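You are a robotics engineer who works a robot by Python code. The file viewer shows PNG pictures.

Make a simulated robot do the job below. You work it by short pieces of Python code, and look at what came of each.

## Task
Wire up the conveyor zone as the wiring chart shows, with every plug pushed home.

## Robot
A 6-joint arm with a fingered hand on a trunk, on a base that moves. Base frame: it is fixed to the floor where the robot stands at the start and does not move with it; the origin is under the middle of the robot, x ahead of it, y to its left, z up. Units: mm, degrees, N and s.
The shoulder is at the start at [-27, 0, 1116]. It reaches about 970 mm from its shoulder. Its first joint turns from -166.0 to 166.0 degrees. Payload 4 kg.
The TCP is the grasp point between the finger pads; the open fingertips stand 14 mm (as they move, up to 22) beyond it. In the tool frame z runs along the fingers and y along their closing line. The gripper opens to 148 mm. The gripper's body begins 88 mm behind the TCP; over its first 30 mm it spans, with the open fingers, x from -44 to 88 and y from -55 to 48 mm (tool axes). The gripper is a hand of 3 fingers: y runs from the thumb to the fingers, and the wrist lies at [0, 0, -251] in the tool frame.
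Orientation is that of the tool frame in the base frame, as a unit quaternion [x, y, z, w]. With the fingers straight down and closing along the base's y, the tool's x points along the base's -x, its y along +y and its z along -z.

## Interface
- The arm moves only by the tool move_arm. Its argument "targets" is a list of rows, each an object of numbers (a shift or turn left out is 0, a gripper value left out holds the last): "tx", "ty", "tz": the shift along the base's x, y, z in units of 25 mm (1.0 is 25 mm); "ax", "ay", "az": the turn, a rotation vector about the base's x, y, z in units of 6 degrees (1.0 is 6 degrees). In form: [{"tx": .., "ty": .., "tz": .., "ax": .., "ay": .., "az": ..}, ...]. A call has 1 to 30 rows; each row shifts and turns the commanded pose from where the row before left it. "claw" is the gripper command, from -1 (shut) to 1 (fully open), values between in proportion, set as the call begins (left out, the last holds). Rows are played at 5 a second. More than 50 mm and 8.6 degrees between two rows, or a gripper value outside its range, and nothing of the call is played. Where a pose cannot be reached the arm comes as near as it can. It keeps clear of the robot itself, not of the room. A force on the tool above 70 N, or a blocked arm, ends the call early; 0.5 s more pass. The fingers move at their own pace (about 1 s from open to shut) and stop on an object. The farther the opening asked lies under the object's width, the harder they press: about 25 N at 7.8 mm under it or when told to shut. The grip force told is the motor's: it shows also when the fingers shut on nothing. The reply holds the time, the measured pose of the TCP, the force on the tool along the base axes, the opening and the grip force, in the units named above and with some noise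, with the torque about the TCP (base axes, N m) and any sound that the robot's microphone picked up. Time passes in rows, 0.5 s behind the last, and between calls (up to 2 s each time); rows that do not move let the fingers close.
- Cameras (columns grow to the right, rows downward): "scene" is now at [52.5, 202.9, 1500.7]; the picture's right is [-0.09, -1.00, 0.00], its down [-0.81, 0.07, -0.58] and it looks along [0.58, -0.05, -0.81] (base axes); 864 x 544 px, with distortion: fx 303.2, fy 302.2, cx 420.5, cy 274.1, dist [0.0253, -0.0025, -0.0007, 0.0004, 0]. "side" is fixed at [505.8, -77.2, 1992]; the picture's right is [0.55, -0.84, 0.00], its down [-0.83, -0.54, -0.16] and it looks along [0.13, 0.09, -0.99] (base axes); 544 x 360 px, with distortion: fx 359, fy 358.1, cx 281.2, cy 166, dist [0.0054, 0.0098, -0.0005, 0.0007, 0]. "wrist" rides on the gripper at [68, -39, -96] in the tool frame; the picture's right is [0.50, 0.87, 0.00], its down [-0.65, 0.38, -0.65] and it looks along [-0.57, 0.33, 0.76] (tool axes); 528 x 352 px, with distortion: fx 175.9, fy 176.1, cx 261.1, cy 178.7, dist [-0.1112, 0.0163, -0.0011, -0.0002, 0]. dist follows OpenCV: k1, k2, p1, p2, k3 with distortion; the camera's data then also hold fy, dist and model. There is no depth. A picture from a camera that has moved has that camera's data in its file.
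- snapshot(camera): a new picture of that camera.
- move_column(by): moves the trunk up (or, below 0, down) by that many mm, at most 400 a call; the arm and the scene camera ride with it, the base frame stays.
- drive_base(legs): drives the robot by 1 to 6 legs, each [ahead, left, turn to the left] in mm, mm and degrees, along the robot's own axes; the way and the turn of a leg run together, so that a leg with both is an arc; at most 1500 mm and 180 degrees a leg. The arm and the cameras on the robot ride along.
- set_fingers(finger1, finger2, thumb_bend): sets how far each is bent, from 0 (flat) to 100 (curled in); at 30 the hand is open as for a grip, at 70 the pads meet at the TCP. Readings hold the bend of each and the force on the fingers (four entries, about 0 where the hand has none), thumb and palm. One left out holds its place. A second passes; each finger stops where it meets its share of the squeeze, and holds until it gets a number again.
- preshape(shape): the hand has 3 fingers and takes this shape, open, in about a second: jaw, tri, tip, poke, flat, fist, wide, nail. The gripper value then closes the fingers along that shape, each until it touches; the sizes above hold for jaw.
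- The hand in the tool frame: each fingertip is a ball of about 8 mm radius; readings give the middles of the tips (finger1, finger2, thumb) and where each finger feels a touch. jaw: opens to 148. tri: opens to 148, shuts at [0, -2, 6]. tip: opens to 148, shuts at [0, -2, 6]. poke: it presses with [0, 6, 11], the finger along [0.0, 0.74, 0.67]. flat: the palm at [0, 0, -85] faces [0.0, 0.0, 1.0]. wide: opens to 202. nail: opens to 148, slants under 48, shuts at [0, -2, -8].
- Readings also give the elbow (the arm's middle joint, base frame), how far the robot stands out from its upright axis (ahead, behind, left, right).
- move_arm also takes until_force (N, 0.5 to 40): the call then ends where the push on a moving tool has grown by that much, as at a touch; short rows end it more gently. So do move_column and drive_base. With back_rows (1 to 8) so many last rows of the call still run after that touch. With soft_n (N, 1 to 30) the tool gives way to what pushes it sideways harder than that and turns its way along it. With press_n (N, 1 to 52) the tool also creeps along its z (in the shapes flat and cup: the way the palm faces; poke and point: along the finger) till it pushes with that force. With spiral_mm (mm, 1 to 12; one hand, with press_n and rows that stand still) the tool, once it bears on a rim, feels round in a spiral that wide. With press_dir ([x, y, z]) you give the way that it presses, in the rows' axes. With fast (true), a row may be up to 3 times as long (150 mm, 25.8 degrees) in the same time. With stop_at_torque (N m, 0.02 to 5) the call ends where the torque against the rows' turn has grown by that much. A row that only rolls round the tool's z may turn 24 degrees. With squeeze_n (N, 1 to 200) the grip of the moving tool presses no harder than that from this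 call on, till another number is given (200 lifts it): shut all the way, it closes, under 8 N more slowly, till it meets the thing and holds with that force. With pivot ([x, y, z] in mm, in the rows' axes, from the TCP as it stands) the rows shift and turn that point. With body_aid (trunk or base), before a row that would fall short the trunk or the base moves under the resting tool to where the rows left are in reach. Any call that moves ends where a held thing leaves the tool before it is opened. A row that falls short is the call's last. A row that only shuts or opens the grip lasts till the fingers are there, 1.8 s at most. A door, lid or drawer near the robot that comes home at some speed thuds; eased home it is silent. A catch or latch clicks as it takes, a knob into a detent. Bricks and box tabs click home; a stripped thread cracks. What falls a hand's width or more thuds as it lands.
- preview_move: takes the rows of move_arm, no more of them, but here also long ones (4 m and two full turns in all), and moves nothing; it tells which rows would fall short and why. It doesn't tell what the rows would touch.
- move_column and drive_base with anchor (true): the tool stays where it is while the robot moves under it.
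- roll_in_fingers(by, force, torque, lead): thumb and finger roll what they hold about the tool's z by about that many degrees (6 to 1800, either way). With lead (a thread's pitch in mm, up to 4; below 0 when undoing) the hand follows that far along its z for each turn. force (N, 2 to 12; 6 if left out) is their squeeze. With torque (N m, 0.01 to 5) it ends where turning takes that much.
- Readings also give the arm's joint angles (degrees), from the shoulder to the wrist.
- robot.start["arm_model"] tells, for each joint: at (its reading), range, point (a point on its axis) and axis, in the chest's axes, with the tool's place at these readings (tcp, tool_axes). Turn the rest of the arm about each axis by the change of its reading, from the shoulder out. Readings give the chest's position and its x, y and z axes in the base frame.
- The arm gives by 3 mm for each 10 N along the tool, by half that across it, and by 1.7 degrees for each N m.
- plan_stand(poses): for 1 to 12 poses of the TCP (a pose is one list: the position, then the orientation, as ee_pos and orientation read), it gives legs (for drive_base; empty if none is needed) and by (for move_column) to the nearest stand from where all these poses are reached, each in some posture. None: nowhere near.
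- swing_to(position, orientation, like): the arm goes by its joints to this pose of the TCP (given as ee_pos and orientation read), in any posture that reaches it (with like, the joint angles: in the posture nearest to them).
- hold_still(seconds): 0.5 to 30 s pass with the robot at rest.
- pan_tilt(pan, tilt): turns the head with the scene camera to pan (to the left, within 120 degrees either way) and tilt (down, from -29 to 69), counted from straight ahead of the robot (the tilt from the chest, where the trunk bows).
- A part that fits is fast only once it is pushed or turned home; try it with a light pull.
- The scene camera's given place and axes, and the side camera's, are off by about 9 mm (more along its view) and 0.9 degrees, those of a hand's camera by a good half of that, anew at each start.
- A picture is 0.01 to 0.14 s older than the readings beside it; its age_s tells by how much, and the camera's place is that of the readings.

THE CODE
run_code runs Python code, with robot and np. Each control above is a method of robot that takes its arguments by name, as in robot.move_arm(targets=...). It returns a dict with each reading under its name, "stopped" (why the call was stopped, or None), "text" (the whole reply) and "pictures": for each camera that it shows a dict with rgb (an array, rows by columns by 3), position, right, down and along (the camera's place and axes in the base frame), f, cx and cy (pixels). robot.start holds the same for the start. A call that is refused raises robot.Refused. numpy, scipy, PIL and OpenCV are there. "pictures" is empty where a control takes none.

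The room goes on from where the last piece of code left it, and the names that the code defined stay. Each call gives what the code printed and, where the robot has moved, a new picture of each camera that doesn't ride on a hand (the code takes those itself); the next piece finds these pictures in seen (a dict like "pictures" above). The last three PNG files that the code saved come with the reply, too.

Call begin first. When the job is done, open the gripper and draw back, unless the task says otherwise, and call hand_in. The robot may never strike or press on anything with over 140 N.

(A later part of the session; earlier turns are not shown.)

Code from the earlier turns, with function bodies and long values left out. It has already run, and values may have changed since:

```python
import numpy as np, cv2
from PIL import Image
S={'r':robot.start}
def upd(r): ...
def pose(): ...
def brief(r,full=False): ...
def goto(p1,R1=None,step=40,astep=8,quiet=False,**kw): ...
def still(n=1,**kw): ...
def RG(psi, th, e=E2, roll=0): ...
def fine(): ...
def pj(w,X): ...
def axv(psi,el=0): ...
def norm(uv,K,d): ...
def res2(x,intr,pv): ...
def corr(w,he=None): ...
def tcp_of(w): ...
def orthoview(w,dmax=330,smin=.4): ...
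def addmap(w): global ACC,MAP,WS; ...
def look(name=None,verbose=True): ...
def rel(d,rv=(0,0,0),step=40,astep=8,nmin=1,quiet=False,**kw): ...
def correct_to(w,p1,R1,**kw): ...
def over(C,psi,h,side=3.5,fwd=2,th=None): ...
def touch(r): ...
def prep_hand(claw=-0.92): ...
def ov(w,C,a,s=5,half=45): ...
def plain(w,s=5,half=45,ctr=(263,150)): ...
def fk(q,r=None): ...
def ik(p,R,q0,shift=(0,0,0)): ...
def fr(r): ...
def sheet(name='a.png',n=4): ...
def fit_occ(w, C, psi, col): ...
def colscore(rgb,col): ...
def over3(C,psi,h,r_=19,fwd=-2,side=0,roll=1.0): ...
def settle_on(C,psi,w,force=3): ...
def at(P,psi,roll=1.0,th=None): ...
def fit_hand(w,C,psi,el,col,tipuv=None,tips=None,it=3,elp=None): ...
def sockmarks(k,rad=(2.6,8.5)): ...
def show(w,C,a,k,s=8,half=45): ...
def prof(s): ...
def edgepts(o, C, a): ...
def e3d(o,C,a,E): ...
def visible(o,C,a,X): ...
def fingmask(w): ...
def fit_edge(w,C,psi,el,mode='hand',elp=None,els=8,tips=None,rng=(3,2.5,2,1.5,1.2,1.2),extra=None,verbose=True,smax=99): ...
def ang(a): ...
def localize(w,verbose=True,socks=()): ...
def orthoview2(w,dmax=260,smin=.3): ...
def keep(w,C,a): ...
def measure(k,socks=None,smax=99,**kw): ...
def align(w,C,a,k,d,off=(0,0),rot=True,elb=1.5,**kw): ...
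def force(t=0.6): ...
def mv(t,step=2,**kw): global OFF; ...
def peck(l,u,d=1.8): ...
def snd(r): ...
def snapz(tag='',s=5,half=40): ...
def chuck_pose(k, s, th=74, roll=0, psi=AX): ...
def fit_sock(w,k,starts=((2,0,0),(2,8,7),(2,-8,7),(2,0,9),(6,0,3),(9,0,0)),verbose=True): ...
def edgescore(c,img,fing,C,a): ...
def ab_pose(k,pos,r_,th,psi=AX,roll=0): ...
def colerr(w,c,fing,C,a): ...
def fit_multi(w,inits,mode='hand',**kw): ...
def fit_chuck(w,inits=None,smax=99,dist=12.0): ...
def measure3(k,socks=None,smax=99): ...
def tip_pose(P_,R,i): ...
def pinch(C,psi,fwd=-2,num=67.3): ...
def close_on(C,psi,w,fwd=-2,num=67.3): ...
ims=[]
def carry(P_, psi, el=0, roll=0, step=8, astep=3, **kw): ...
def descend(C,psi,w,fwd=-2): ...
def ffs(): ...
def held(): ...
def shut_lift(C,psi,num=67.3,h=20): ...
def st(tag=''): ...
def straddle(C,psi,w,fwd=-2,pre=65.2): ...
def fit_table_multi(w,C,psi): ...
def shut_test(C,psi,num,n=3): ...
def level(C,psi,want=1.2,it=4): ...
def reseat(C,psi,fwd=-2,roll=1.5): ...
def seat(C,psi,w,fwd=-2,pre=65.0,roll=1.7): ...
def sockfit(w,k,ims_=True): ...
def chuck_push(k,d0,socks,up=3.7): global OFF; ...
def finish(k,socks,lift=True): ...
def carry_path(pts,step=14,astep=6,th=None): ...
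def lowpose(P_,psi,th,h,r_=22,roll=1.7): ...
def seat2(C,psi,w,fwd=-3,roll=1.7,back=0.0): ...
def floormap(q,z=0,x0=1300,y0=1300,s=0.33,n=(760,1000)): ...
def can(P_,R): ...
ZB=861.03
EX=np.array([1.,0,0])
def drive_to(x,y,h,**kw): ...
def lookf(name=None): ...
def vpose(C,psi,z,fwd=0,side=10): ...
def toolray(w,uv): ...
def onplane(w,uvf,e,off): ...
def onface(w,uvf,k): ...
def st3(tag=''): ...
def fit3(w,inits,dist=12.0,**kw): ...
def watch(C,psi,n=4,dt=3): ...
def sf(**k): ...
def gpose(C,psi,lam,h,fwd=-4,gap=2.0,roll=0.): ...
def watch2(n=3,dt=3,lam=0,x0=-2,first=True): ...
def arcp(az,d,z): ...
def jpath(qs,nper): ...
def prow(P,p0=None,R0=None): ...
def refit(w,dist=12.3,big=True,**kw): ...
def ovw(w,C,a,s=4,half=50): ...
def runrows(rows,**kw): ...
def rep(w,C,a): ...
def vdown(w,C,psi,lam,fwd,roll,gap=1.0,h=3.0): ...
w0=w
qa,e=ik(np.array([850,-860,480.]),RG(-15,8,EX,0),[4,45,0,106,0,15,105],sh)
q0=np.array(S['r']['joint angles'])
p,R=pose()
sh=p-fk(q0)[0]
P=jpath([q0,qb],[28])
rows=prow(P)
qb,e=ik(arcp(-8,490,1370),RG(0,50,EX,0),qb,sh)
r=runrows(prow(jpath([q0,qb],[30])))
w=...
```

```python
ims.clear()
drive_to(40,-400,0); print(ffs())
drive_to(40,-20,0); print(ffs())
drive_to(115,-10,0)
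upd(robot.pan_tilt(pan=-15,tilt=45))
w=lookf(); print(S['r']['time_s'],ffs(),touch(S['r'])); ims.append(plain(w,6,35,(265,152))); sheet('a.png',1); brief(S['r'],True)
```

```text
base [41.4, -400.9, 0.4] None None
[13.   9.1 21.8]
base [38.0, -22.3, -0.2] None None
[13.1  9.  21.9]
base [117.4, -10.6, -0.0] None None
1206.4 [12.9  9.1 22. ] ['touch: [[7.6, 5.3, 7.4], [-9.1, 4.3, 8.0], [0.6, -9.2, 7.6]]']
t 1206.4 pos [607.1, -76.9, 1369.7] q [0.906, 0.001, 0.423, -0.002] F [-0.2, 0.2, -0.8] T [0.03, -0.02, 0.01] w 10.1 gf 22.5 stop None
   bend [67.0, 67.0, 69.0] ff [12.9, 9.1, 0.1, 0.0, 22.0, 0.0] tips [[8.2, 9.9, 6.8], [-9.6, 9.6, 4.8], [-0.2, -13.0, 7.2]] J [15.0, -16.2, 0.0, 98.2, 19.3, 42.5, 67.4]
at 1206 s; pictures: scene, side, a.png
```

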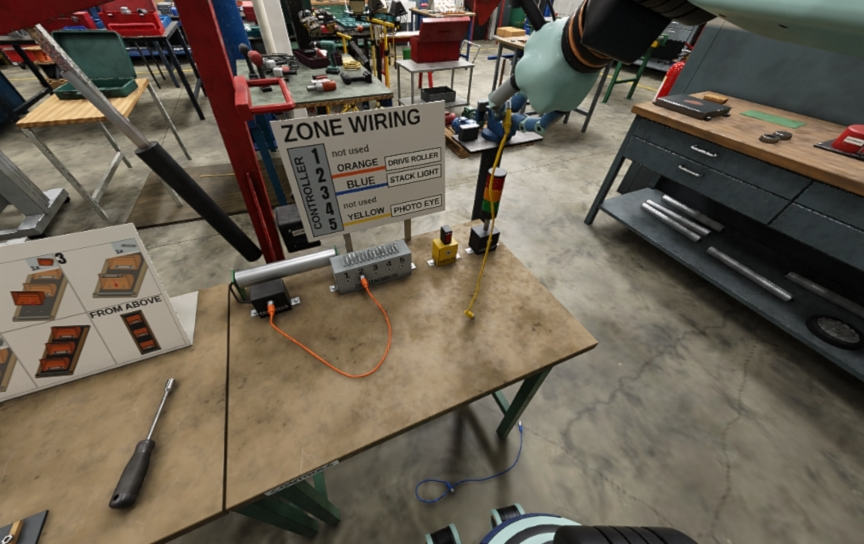

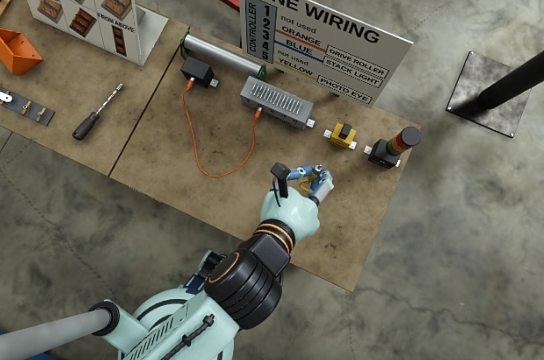

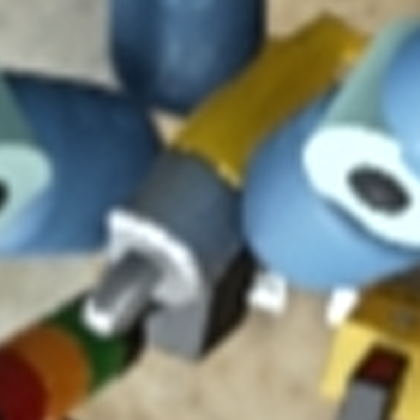

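```python
ZT=ZB; LK=lambda: look(verbose=False)
goto([705,55,1350],RG(0,45,EX,0),step=10); upd(robot.hold_still(seconds=3))
def both(name='a.png'):
    q=robot.snapshot(camera='scene')['pictures']['scene']; s=robot.snapshot(camera='side')['pictures']['side']
    A=Image.fromarray(q['rgb'][130:430,240:620]).resize((950,750),Image.BICUBIC)
    B=Image.fromarray(ortho2(s,(620,-60),ZB,375,1))
    Image.fromarray(np.hstack([np.array(A),np.array(B)])).save(name); return q,s
def ortho2(q,c,z,half,s):
    n=int(2*half*s); g=(np.arange(n)+.5)/s-half
    X=np.dstack([np.repeat((c[0]-g)[:,None],n,1),np.repeat((c[1]-g)[None],n,0),np.full((n,n),z)]).reshape(-1,3)
    uv=pj(q,X).reshape(n,n,2).astype(np.float32); im=cv2.remap(q['rgb'],uv[...,0],uv[...,1],cv2.INTER_CUBIC)
    for x in range(300,1001,100):
        for y in range(-400,501,100): cv2.circle(im,(int((c[1]+half-y)*s),int((c[0]+half-x)*s)),2,(255,0,255),-1)
        cv2.putText(im,str(x),(0,int((c[0]+half-x)*s)+4),0,.4,(255,255,255))
    for y in range(-400,501,100): cv2.putText(im,str(y),(int((c[1]+half-y)*s)-12,12),0,.4,(255,255,255))
    return im
q,s_=both()
```

```text
t 1210.3 pos [704.2, 54.9, 1349.7] q [0.923, 0.001, 0.384, -0.002] F [0.5, 0.7, -0.5] T [0.0, -0.01, 0.01] w 9.8 gf 21.8 stop None
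at 1213 s; pictures: scene, side, a.png
```

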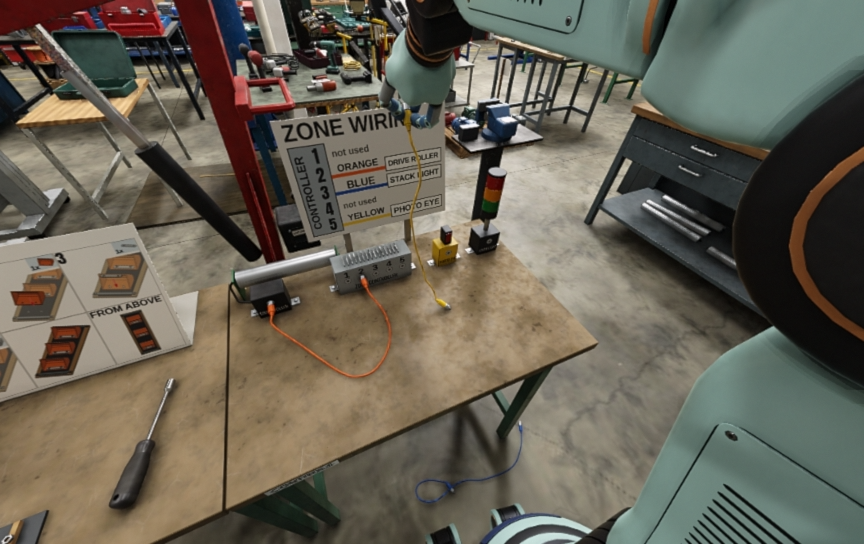

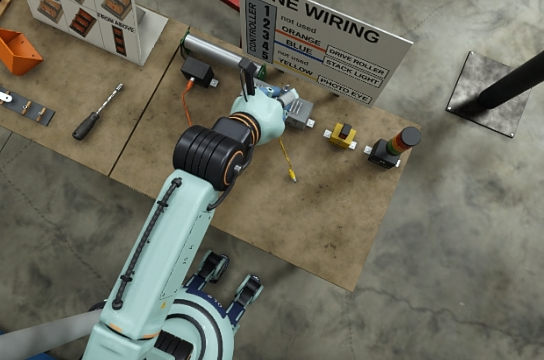

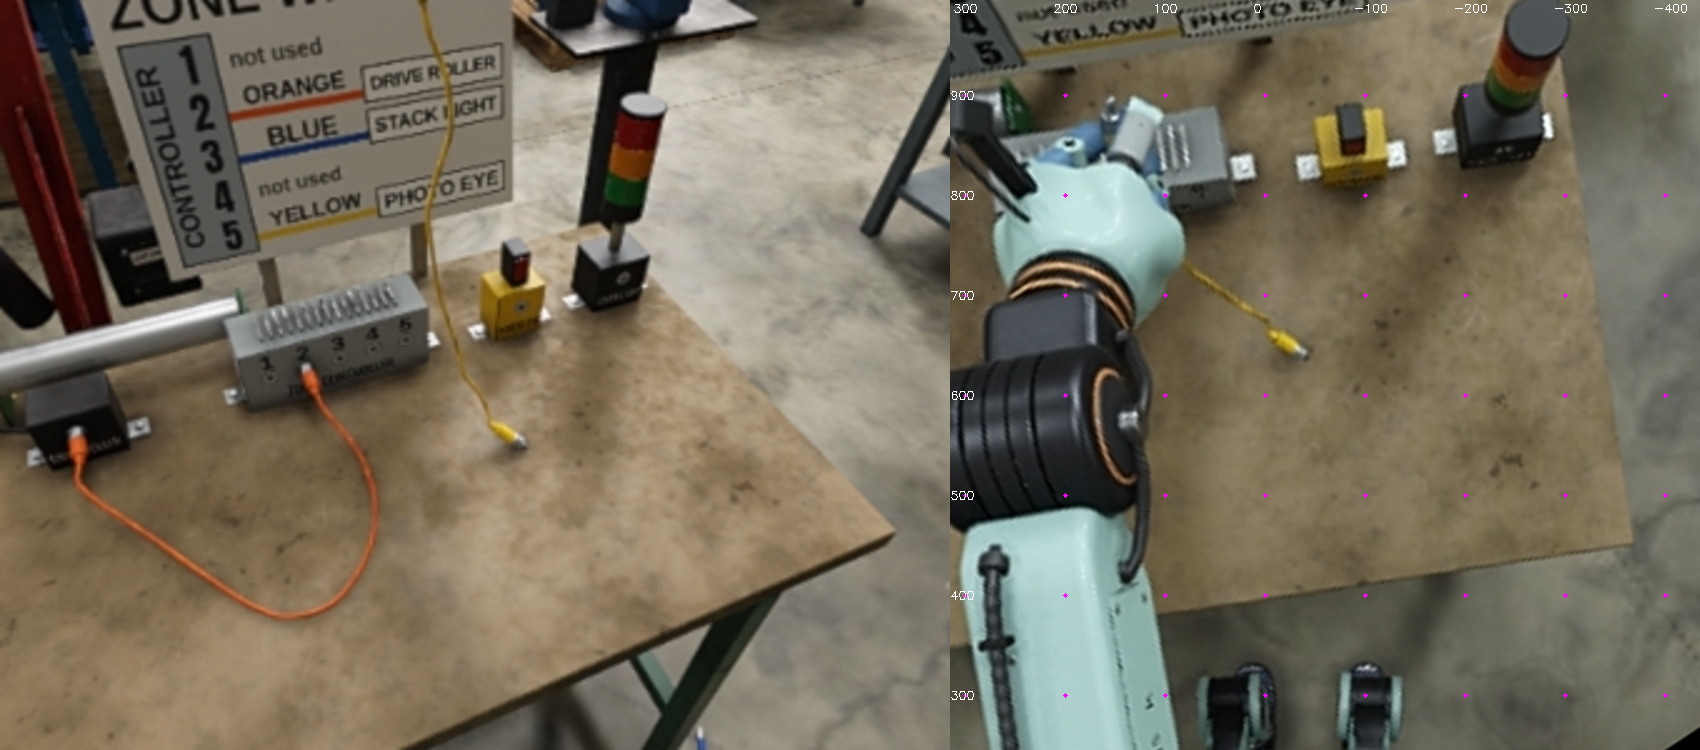

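```python
goto([700,50,1275],RG(0,40,EX,0),step=4); upd(robot.hold_still(seconds=1.5)); print(ffs()); q,s_=both()
```

```text
t 1217.6 pos [700.3, 51.1, 1275.9] q [0.94, -0.003, 0.341, 0.001] F [0.3, -0.8, -1.0] T [-0.01, -0.02, 0.01] w 9.9 gf 22.2 stop None
[12.9  9.  21.8]
at 1220 s; pictures: scene, side, a.png
```

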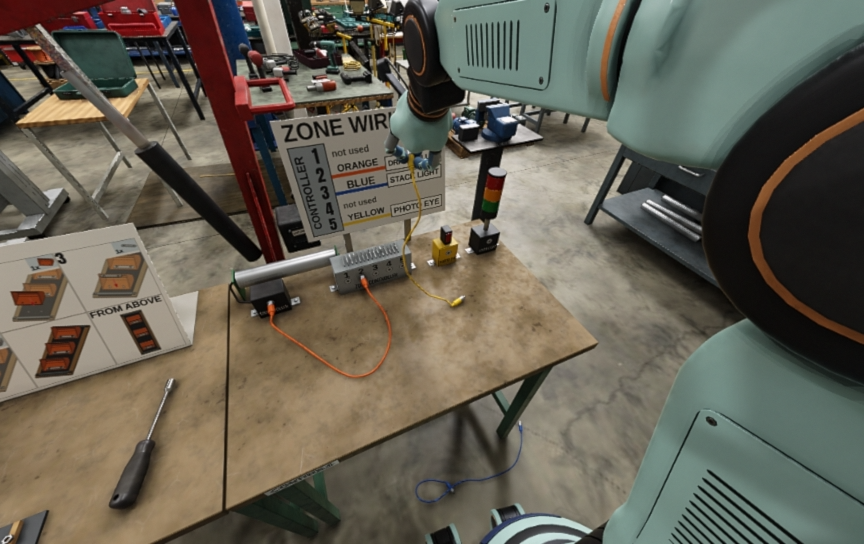

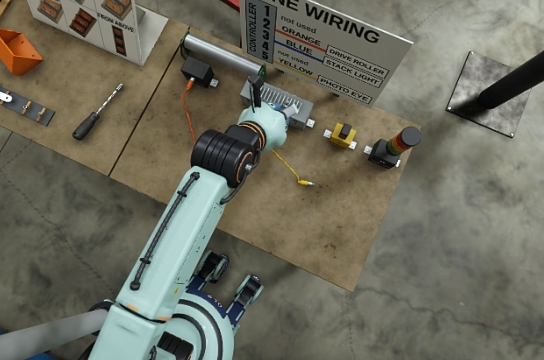

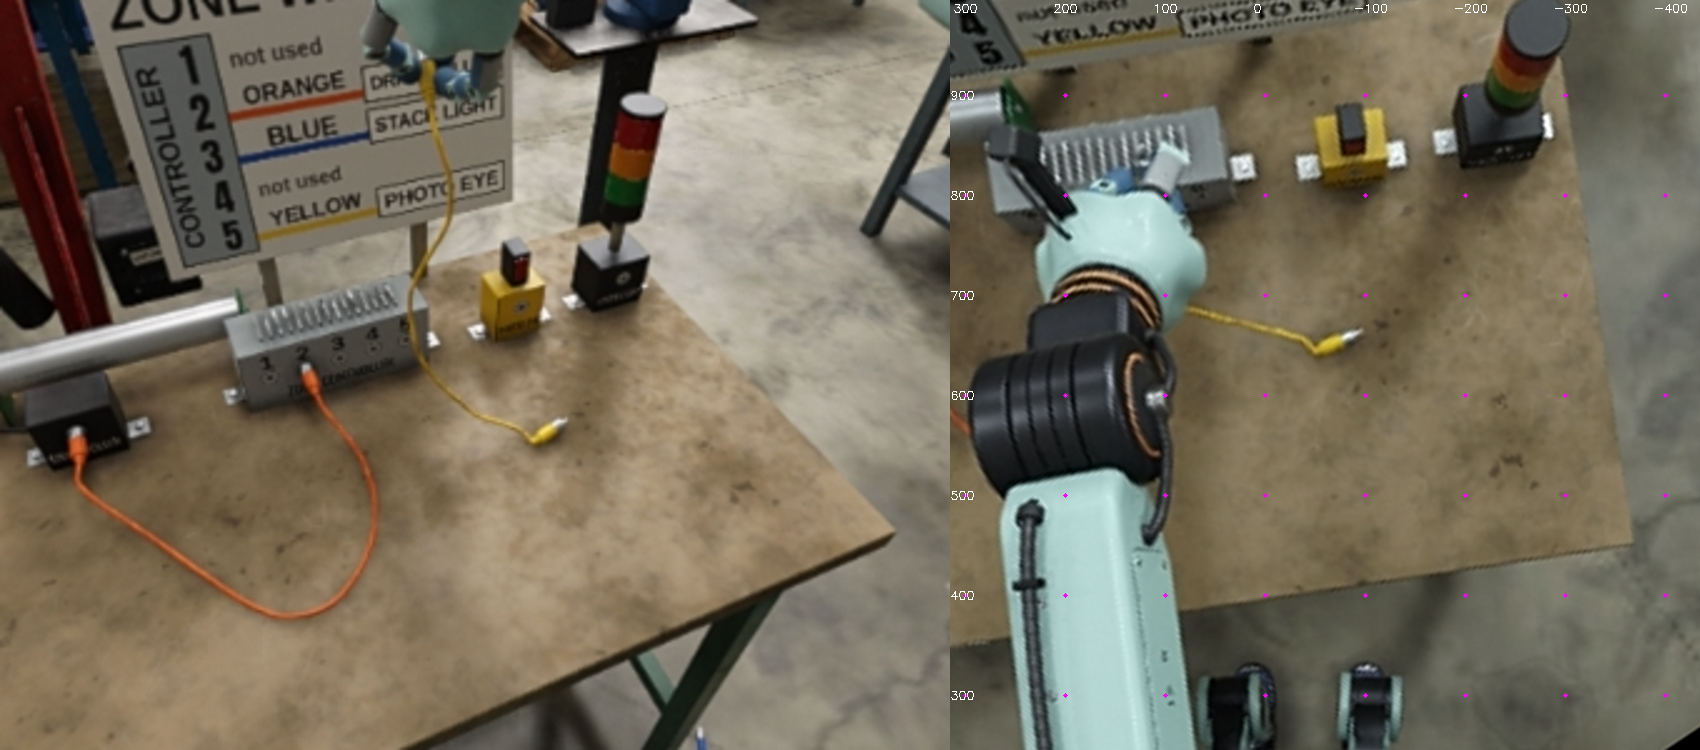

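```python
goto([640,10,1180],RG(5,30,EX,0),step=10); goto([590,0,1060],RG(10,22,EX,0),step=10); upd(robot.hold_still(seconds=1)); print(ffs()); q,s_=both()
```

```text
t 1223.0 pos [641.4, 9.3, 1178.5] q [0.965, 0.039, 0.26, -0.008] F [-0.3, 0.8, 0.5] T [-0.01, 0.03, -0.01] w 9.8 gf 21.6 stop None
t 1226.1 pos [589.5, 0.5, 1060.8] q [0.978, 0.086, 0.192, -0.016] F [0.1, -0.6, -0.5] T [0.02, 0.0, 0.0] w 9.8 gf 21.8 stop None
[12.9  9.1 21.7]
at 1227 s; pictures: scene, side, a.png
```

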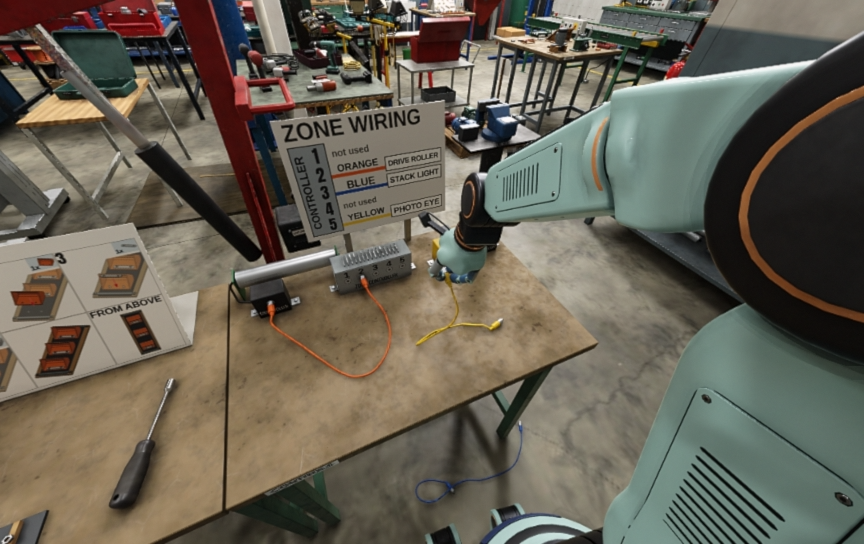

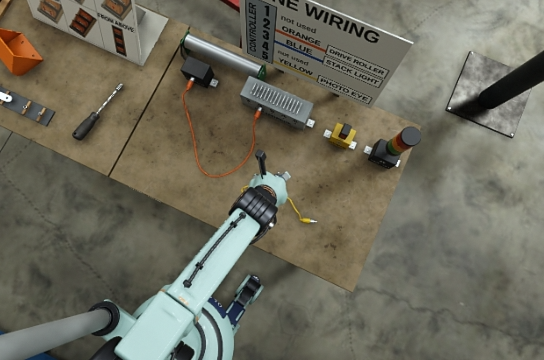

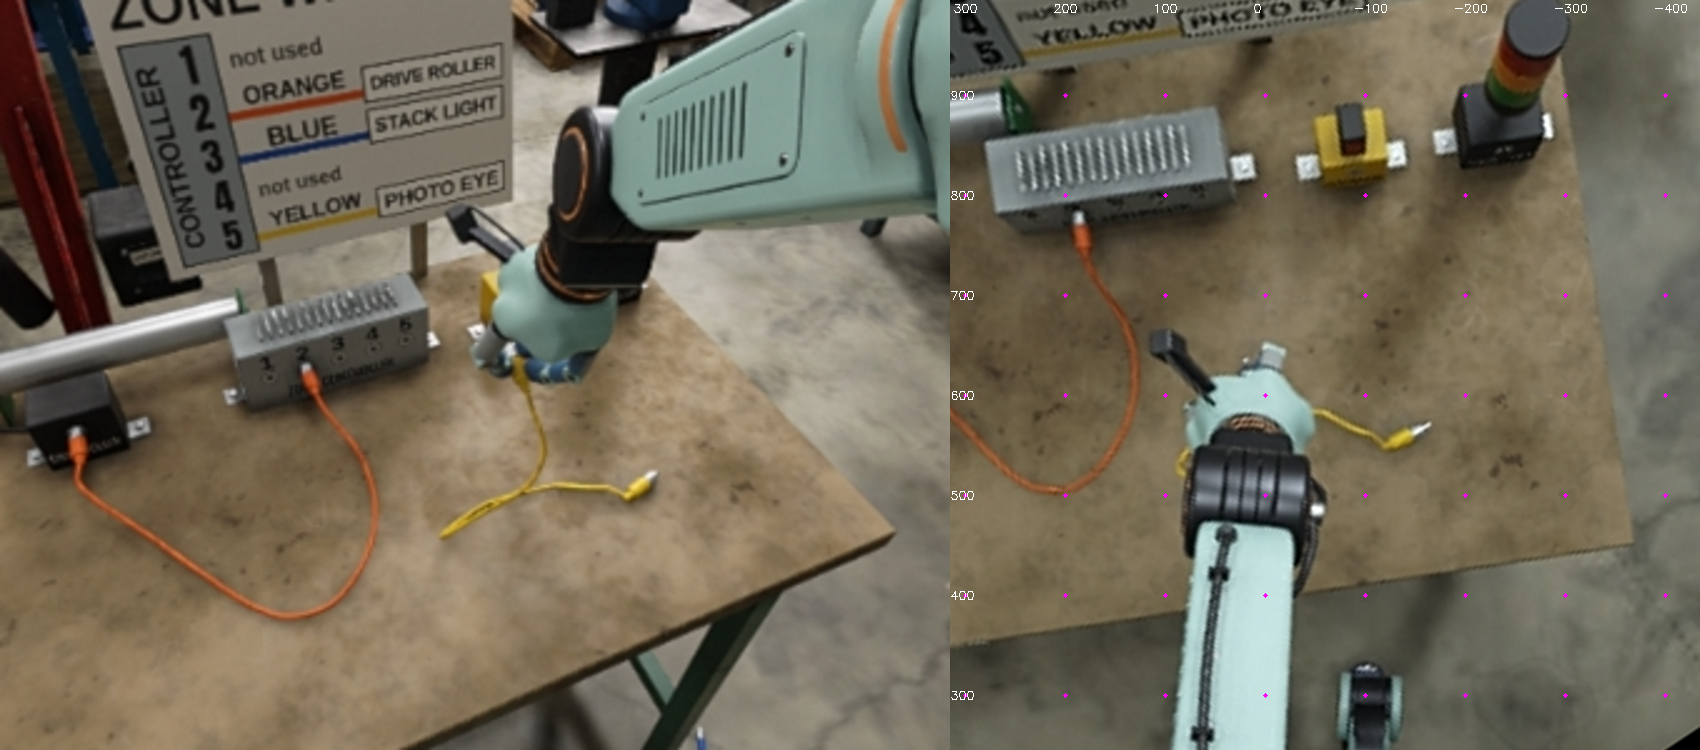

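```python
goto([690,40,1010],RG(10,22,EX,0),step=10); goto([715,45,910],RG(10,22,EX,0),step=10); upd(robot.hold_still(seconds=1)); print(ffs()); q,s_=both()
w=look('w.png')
```

```text
t 1230.0 pos [689.3, 40.9, 1009.2] q [0.978, 0.086, 0.191, -0.016] F [0.4, 0.3, -0.6] T [-0.01, -0.01, 0.01] w 9.6 gf 21.3 stop None
t 1232.5 pos [714.9, 43.7, 910.7] q [0.978, 0.09, 0.187, -0.018] F [-0.4, 0.7, 0.5] T [-0.03, -0.02, 0.0] w 9.6 gf 21.0 stop None
[12.8  8.9 21.6]
loc n 122 [] e [-1.2  -0.54 -1.67  0.1  -0.03 -0.11] sock res []
at 1234 s; pictures: scene, side, a.png, w.png
```

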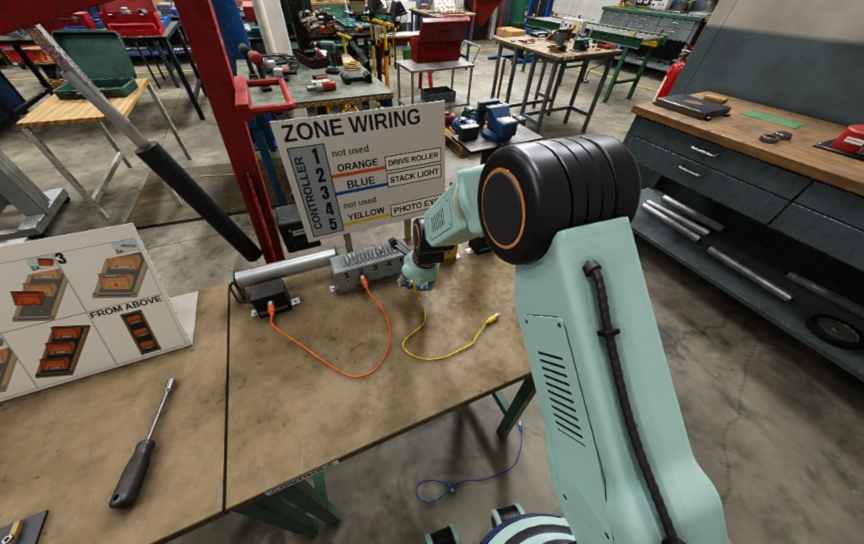

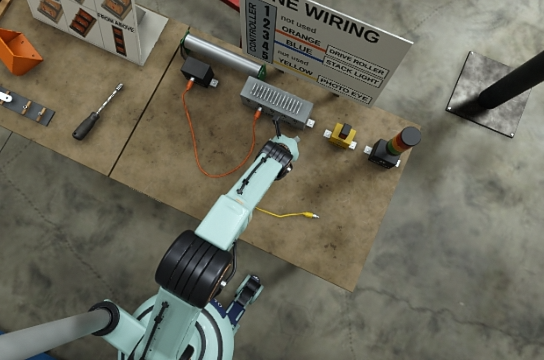

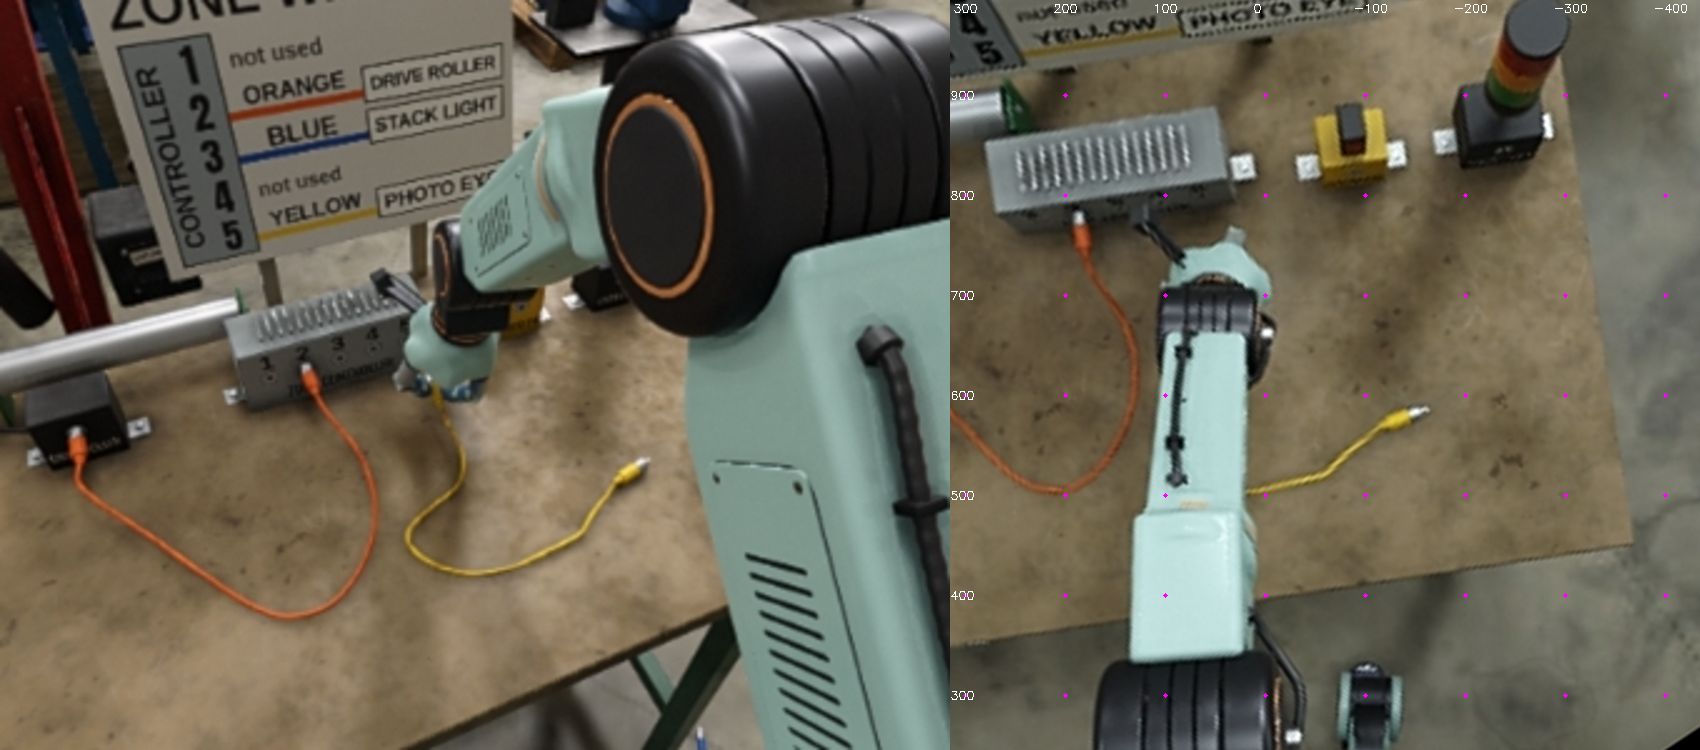

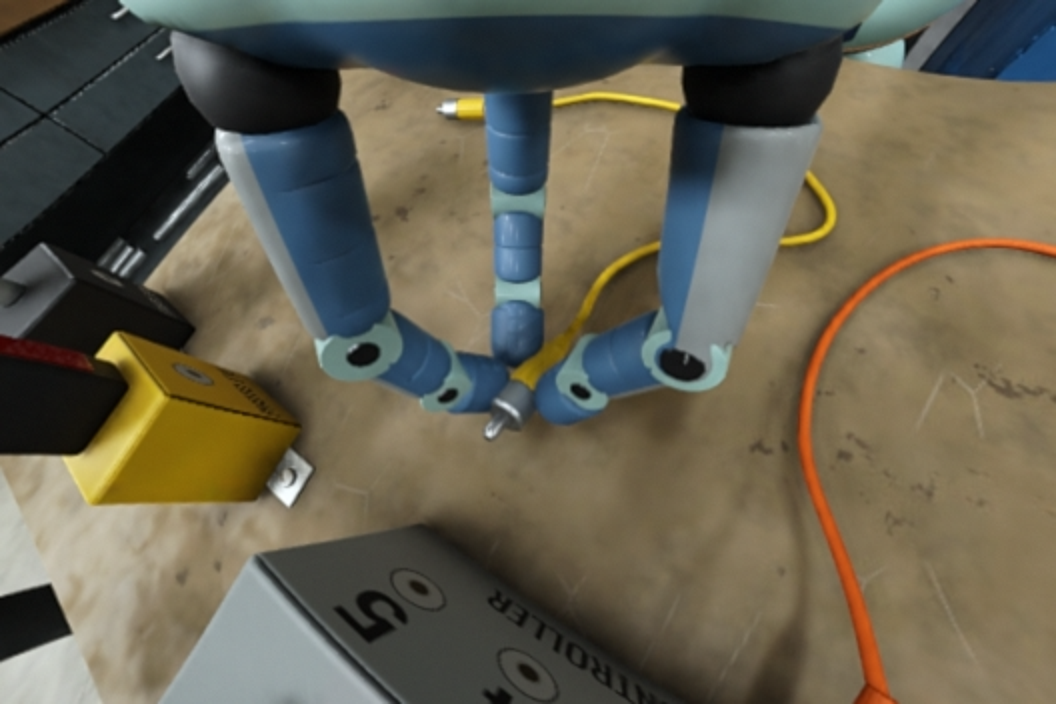

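```python
p,R=tcp_of(w); R1=RG(10,8,EX,0); T=np.array(S['r']['fingertips'])
tgt=np.array([708,48,ZB+8.7+2.5-R1.apply(T[1])[2]]); correct_to(w,tgt,R1,step=6); still(2); st3('low')
sf(thumb_bend=57); st3('open'); upd(robot.hold_still(seconds=1))
w=look(); p,R=tcp_of(w); psi=8
best=[]
C,a=fit_multi(w,[(np.r_[(p+R.apply([-7,v,9]))[:2],ZB+7.3],psi+dp,0) for v in (-8,-12,-16,-20) for dp in (-10,0,10)],'table'); psi=ang(a)[0]; rep(w,C,a)
Image.fromarray(np.hstack([ov(w,C,a,6,50),plain(w,3,100)])).save('a.png')
```

```text
t 1235.8 pos [707.4, 47.7, 880.7] q [0.994, 0.083, 0.073, -0.005] F [1.1, -0.9, 3.3] T [0.0, 0.05, -0.01] w 9.6 gf 21.2 stop None
low 1236.3 F [0.3, -1.0, 3.3] ff [ 8.6 11.3 18.6] bend [67.0, 69.0, 68.0] tips [[11.0, 5.1, 7.1], [-6.5, 7.3, 7.2], [0.3, -15.4, 9.0]] z [14.5 11.8 11. ] None
{'thumb_bend': 57} [69.0, 68.0, 56.0] [[8.1, 5.7, 5.4], [-8.9, 5.5, 5.8], [0.1, -34.8, 6.1]] [0.1 0.  0. ]
open 1237.6 F [0.3, -0.4, 0.8] ff [0.1 0.  0. ] bend [69.0, 68.0, 56.0] tips [[8.1, 5.7, 5.4], [-8.9, 5.5, 5.8], [0.1, -34.8, 6.1]] z [14.2 11.3 12.3] None
loc n 101 [] e [-1.4  -0.02 -1.1   0.08  0.09 -0.07] sock res []
   scores [1.89, 1.87, 1.87, 1.56, 1.54, 1.1]
C [701.47  56.37 868.3 ] psi 8.2 el -0.1 tips axial [-2.5  5.7] dist [14.8, 25.7] up [3.5 4.7] n 168 rms 0.46 sd [0.1 0.1 0.1 0.3 0.2]
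   axial [14.3 -2.5  5.7] left [-14.1 -14.3  25.3] z [13.7 10.8 12. ]
at 1239 s; pictures: scene, side, a.png
```

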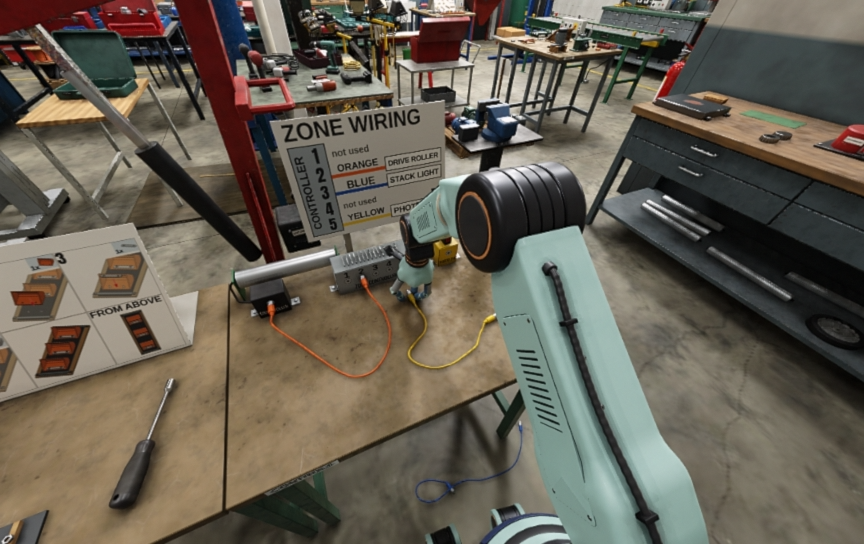

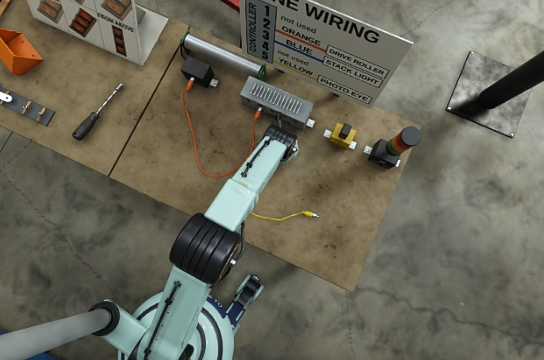

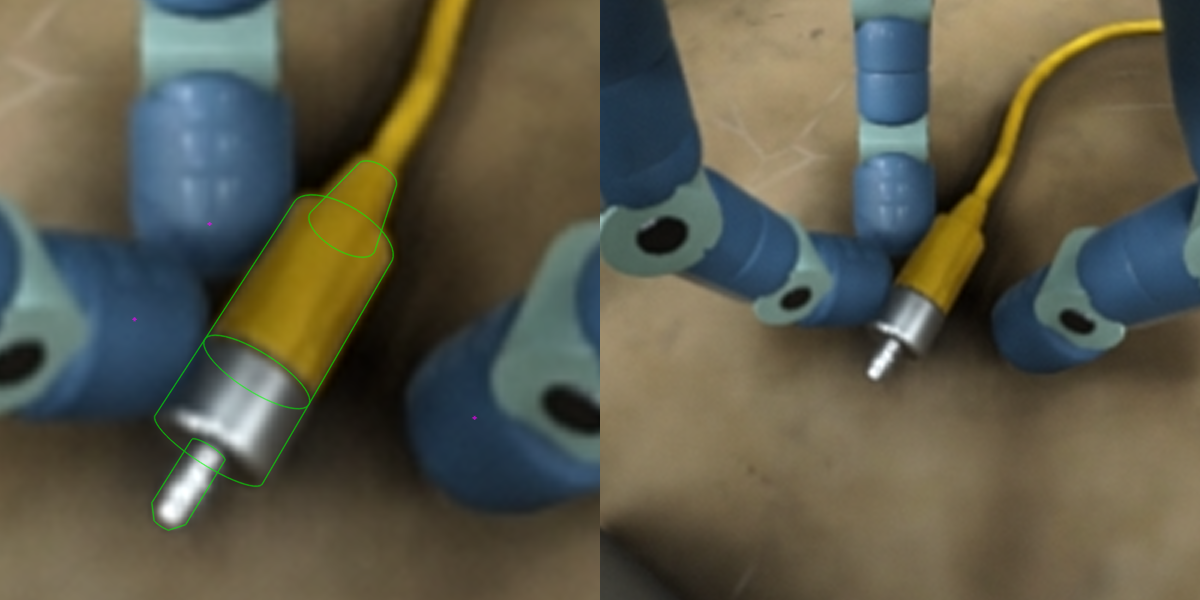

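```python
rel(-axv(psi+90)*4,quiet=True); rel([0,0,22],step=8,quiet=True)
for v in (72,74,76,73): sf(finger1=v,finger2=v); still(2); print('  ',S['r']['fingertips'],S['r']['bend'])
w=look('w.png')
```

```text
{'finger1': 72, 'finger2': 72} [71.0, 71.0, 56.0] [[6.0, 3.4, 4.8], [-7.0, 2.9, 4.3], [0.3, -33.9, 5.9]] [0.  0.2 0. ]
   [[6.0, 3.4, 4.8], [-7.0, 2.9, 4.3], [0.3, -33.9, 5.9]] [71.0, 71.0, 56.0]
{'finger1': 74, 'finger2': 74} [72.0, 71.0, 56.0] [[6.8, 1.1, 2.9], [-6.3, 0.4, 3.0], [0.3, -33.9, 5.9]] [0. 0. 0.]
   [[6.8, 1.1, 2.9], [-6.3, 0.4, 3.0], [0.3, -33.9, 5.9]] [72.0, 72.0, 56.0]
{'finger1': 76, 'finger2': 76} [72.0, 72.0, 56.0] [[6.4, -0.1, 2.5], [-6.0, -0.2, 1.4], [0.3, -33.9, 5.9]] [0.  0.1 0.1]
   [[6.4, -0.1, 2.5], [-6.0, -0.2, 1.4], [0.3, -33.9, 5.9]] [72.0, 72.0, 56.0]
{'finger1': 73, 'finger2': 73} [71.0, 71.0, 56.0] [[7.3, 0.9, 4.2], [-5.9, 0.9, 4.6], [0.3, -33.9, 5.9]] [0.  0.  0.1]
   [[7.3, 0.9, 4.2], [-5.9, 0.9, 4.6], [0.3, -33.9, 5.9]] [71.0, 71.0, 56.0]
loc n 114 [] e [-0.97 -0.66 -0.31  0.05  0.07 -0.01] sock res []
at 1247 s; pictures: scene, side, w.png
```

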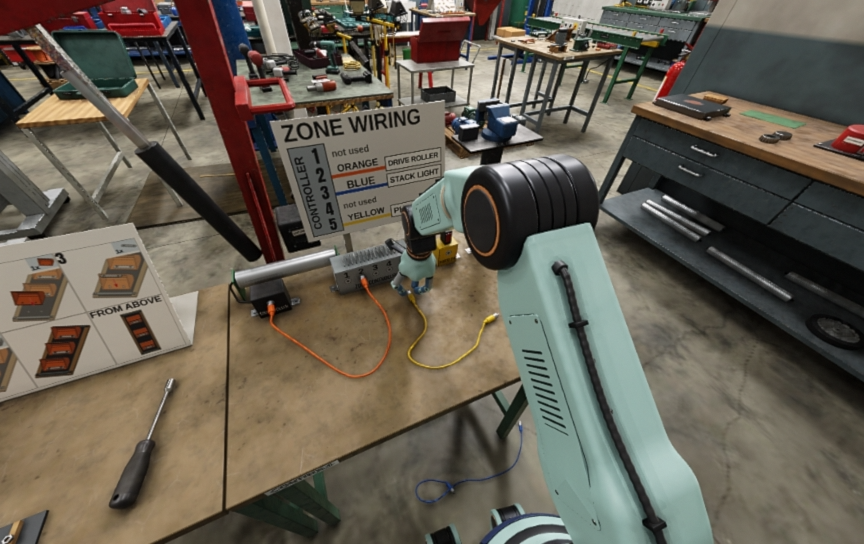

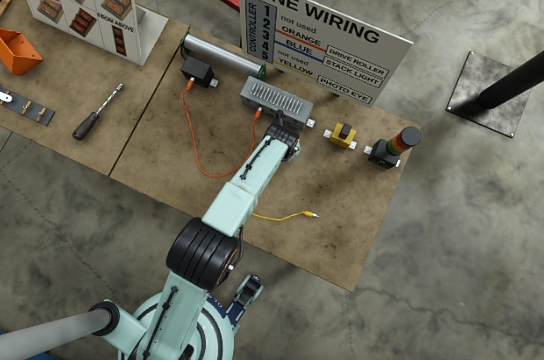

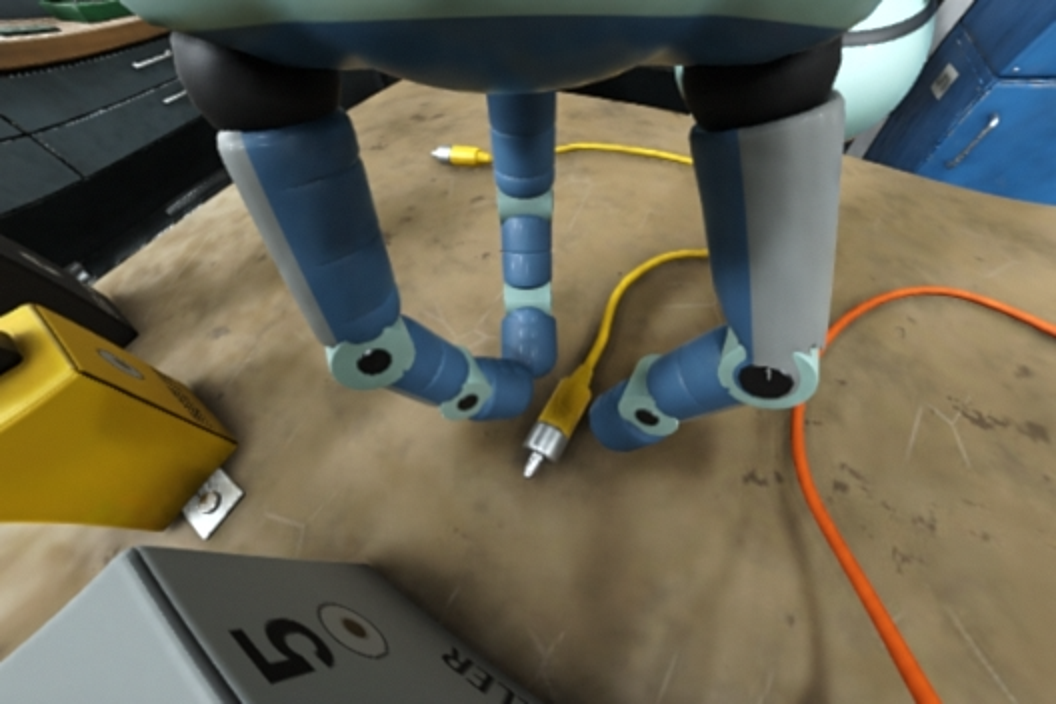

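```python
sf(finger1=72,finger2=72,thumb_bend=58)
w=look(); C,a=fit_table_multi(w,C,psi); psi=ang(a)[0]
p1,R1=gpose(C,psi,20,16,fwd=-3,gap=1,roll=-2); correct_to(w,p1,R1,step=8,astep=5,quiet=True); still(1)
w=look(); C,a=fit_table_multi(w,C,psi); psi=ang(a)[0]; rep(w,C,a)
ims.clear(); w,C,a=vdown(w,C,psi,20,-3,-2); psi=ang(a)[0]; print(touch(S['r'])); sheet('a.png',1)
```

```text
{'finger1': 72, 'finger2': 72, 'thumb_bend': 58} [71.0, 71.0, 57.0] [[7.1, 1.9, 5.0], [-7.3, 2.6, 4.3], [0.3, -32.0, 6.4]] [0. 0. 0.]
loc n 119 [] e [-1.   -0.64 -0.29  0.05  0.06 -0.01] sock res []
   scores [1.62, 1.62, 1.62, 1.61, 1.61, 1.52]
C [701.45  56.33 868.29] psi 8.6 el -0.1 tips axial [-1.6  5.6] dist [30.9, 31.8] up [26.6 25.6] n 171 rms 0.41 sd [0.1 0.1 0.1 0.3 0.2]
loc n 127 [] e [-0.69 -0.29 -0.55 -0.02 -0.02  0.02] sock res []
   scores [1.84, 1.84, 1.84, 1.84, 1.84, 1.47]
C [701.28  56.16 868.28] psi 8.9 el -0.1 tips axial [-9.6 -1.8] dist [24.4, 25.6] up [18.4 17.7] n 161 rms 0.46 sd [0.1 0.1 0.1 0.3 0.2]
   axial [ 4.3 -9.6 -1.8] left [-16.3 -16.1  18.5] z [30.2 25.7 24.9]
ff [0.1 0.  0.1]
[698.2, 41.9, 878.2] [-0.23 -0.47  0.26] [0. 0. 0.]
[699.0, 42.0, 877.4] [-0.09 -0.64  0.03] [0.  0.1 0. ]
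[699.0, 42.0, 877.4] [-0.48 -0.22  0.2 ] [0.  0.  0.1]
[697.2, 42.3, 877.4] [-0.09 -0.12  1.48] [0.  0.1 0.1]
down 1256.2 F [0.0, -0.6, 1.0] ff [0.1 0.  1.2] bend [71.0, 71.0, 58.0] tips [[7.3, 3.0, 4.7], [-7.3, 2.6, 4.3], [0.2, -31.3, 5.9]] z [15.  10.3 10.2] None
   scores [1.92, 1.89, 1.88, 1.87, 1.84, 1.48]
C [701.59  56.28 868.3 ] psi 11.1 el -0.1 tips axial [-10.7  -1.8] dist [15.9, 17.8] up [1.5 1.5] n 168 rms 0.40 sd [0.1 0.1 0.1 0.3 0.2]
   axial [  3.2 -10.7  -1.8] left [-16.6 -15.8  17.8] z [13.5  8.8  8.8]
['touch: [-, -, [-6.0, -32.5, 15.1]]']
at 1256 s; pictures: scene, side, a.png
```

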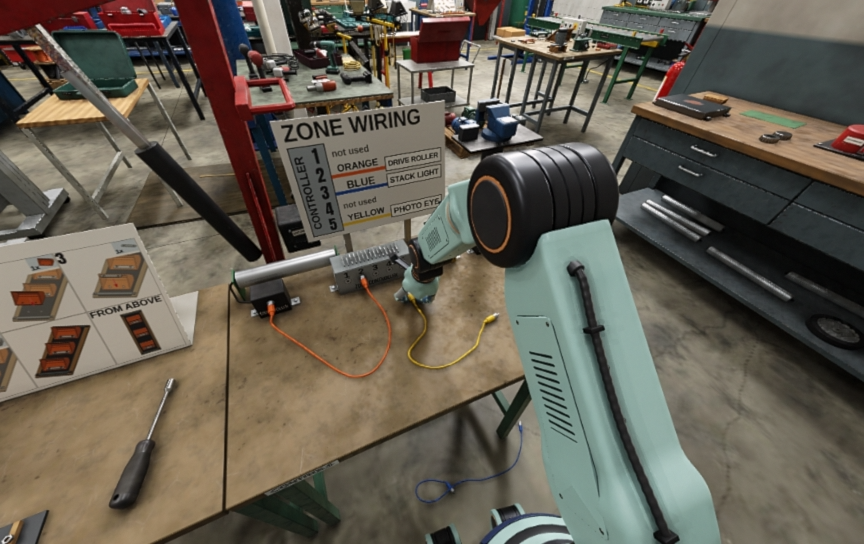

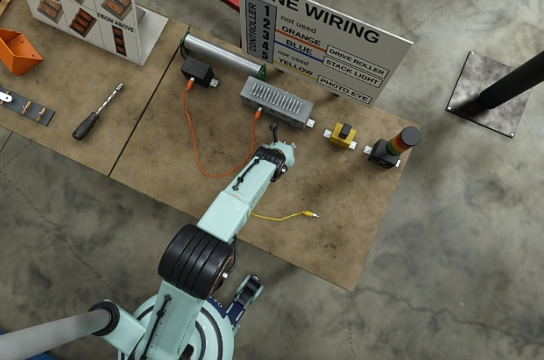

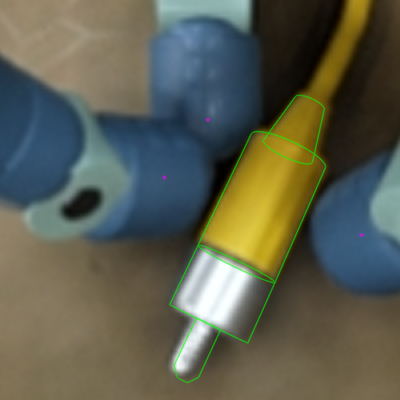

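```python
rel(a*1.0+[0,0,.5],a*5,quiet=True); still(2); st3('rolled')
F0=np.array(upd(robot.hold_still(seconds=.6))['mean force'])
for i in range(6):
    if ffs()[:2].max()>.7: break
    rel([0,0,-.6],quiet=True); r=upd(robot.hold_still(seconds=.5)); F=np.array(r['mean force'])-F0; print(r['ee_pos'],F.round(2),ffs())
    if F[2]>1.2: break
ims.clear(); w=LK(); st3('down'); C,a=fit_table_multi(w,C,psi); rep(w,C,a); ims.append(ovw(w,C,a)); print(touch(S['r']))
if ffs()[2]<.5:
    sf(thumb_bend=69); still(3); st3('closed'); print(touch(S['r']))
    w,C,a=watch2(1,lam=21,x0=2)
sheet('a.png',2)
```

```text
rolled 1257.3 F [-0.2, -0.3, 0.1] ff [0.  0.1 0. ] bend [71.0, 71.0, 57.0] tips [[7.3, 3.0, 4.7], [-7.3, 2.6, 4.3], [0.1, -32.5, 6.1]] z [13.7  9.1 11.8] None
[700.0, 42.3, 876.0] [ 0.02 -0.25 -0.22] [0.  0.1 0. ]
[700.0, 42.3, 876.0] [-0.33 -0.38 -0.46] [0.  0.  0.1]
[699.9, 42.2, 875.4] [-0.18 -0.24  0.91] [0. 0. 0.]
[699.9, 42.2, 875.4] [-0.13  0.3   1.36] [0.  0.1 0. ]
down 1261.8 F [-1.3, 0.2, 1.2] ff [0. 0. 0.] bend [71.0, 71.0, 57.0] tips [[7.3, 3.0, 4.7], [-5.5, 2.6, 5.4], [0.1, -32.5, 6.1]] z [12.3  7.3 10.4] None
   scores [1.99, 1.98, 1.98, 1.98, 1.98, 1.98]
C [701.42  55.95 868.29] psi 8.3 el -0.1 tips axial [-6.4 -1.3] dist [15.3, 19.9] up [-0.6  2.6] n 175 rms 0.42 sd [0.1 0.1 0.1 0.3 0.2]
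   axial [ 5.4 -6.4 -1.3] left [-15.8 -15.3  19.8] z [11.7  6.7  9.8]
[]
{'thumb_bend': 69} [69.0, 69.0, 69.0] [[7.5, 9.2, 5.7], [-5.9, 10.4, 4.7], [-0.1, -13.0, 8.3]] [12.4 14.6 23.5]
closed 1263.8 F [-0.1, 0.7, 3.8] ff [15.4 15.9 26.5] bend [69.0, 69.0, 68.0] tips [[7.2, 7.4, 6.3], [-5.6, 8.6, 4.9], [-0.4, -14.6, 6.5]] z [11.4  8.2  9.7] None
['touch: [[6.2, 5.3, 10.9], [-4.6, 4.7, 5.8], [0.6, -9.2, 8.4]]']
hold 1264.3 F [1.4, 0.4, 3.9] ff [15.4 16.  26.5] bend [69.0, 69.0, 68.0] tips [[6.2, 8.1, 5.9], [-5.6, 8.6, 4.9], [0.4, -13.2, 7.0]] z [11.4  8.2  9.5] None
   scores [1.54, 1.54, 1.54, 1.54, 1.53, 1.53]
C [703.38  45.93 867.46] psi 7.8 el -5.7 tips axial [-6.6 -0.8] dist [10.6, 11.7] up [1.8 3.1] n 115 rms 0.41 sd [0.1 0.2 0.7 0.4 1.3]
   in tool [-0.1 -1.7  9.4] lam 25.8 yaw -1.5 axial [ 4.4 -6.6 -0.8] above [5.9 1.7 2.4]
at 1264 s; pictures: scene, side, a.png
```

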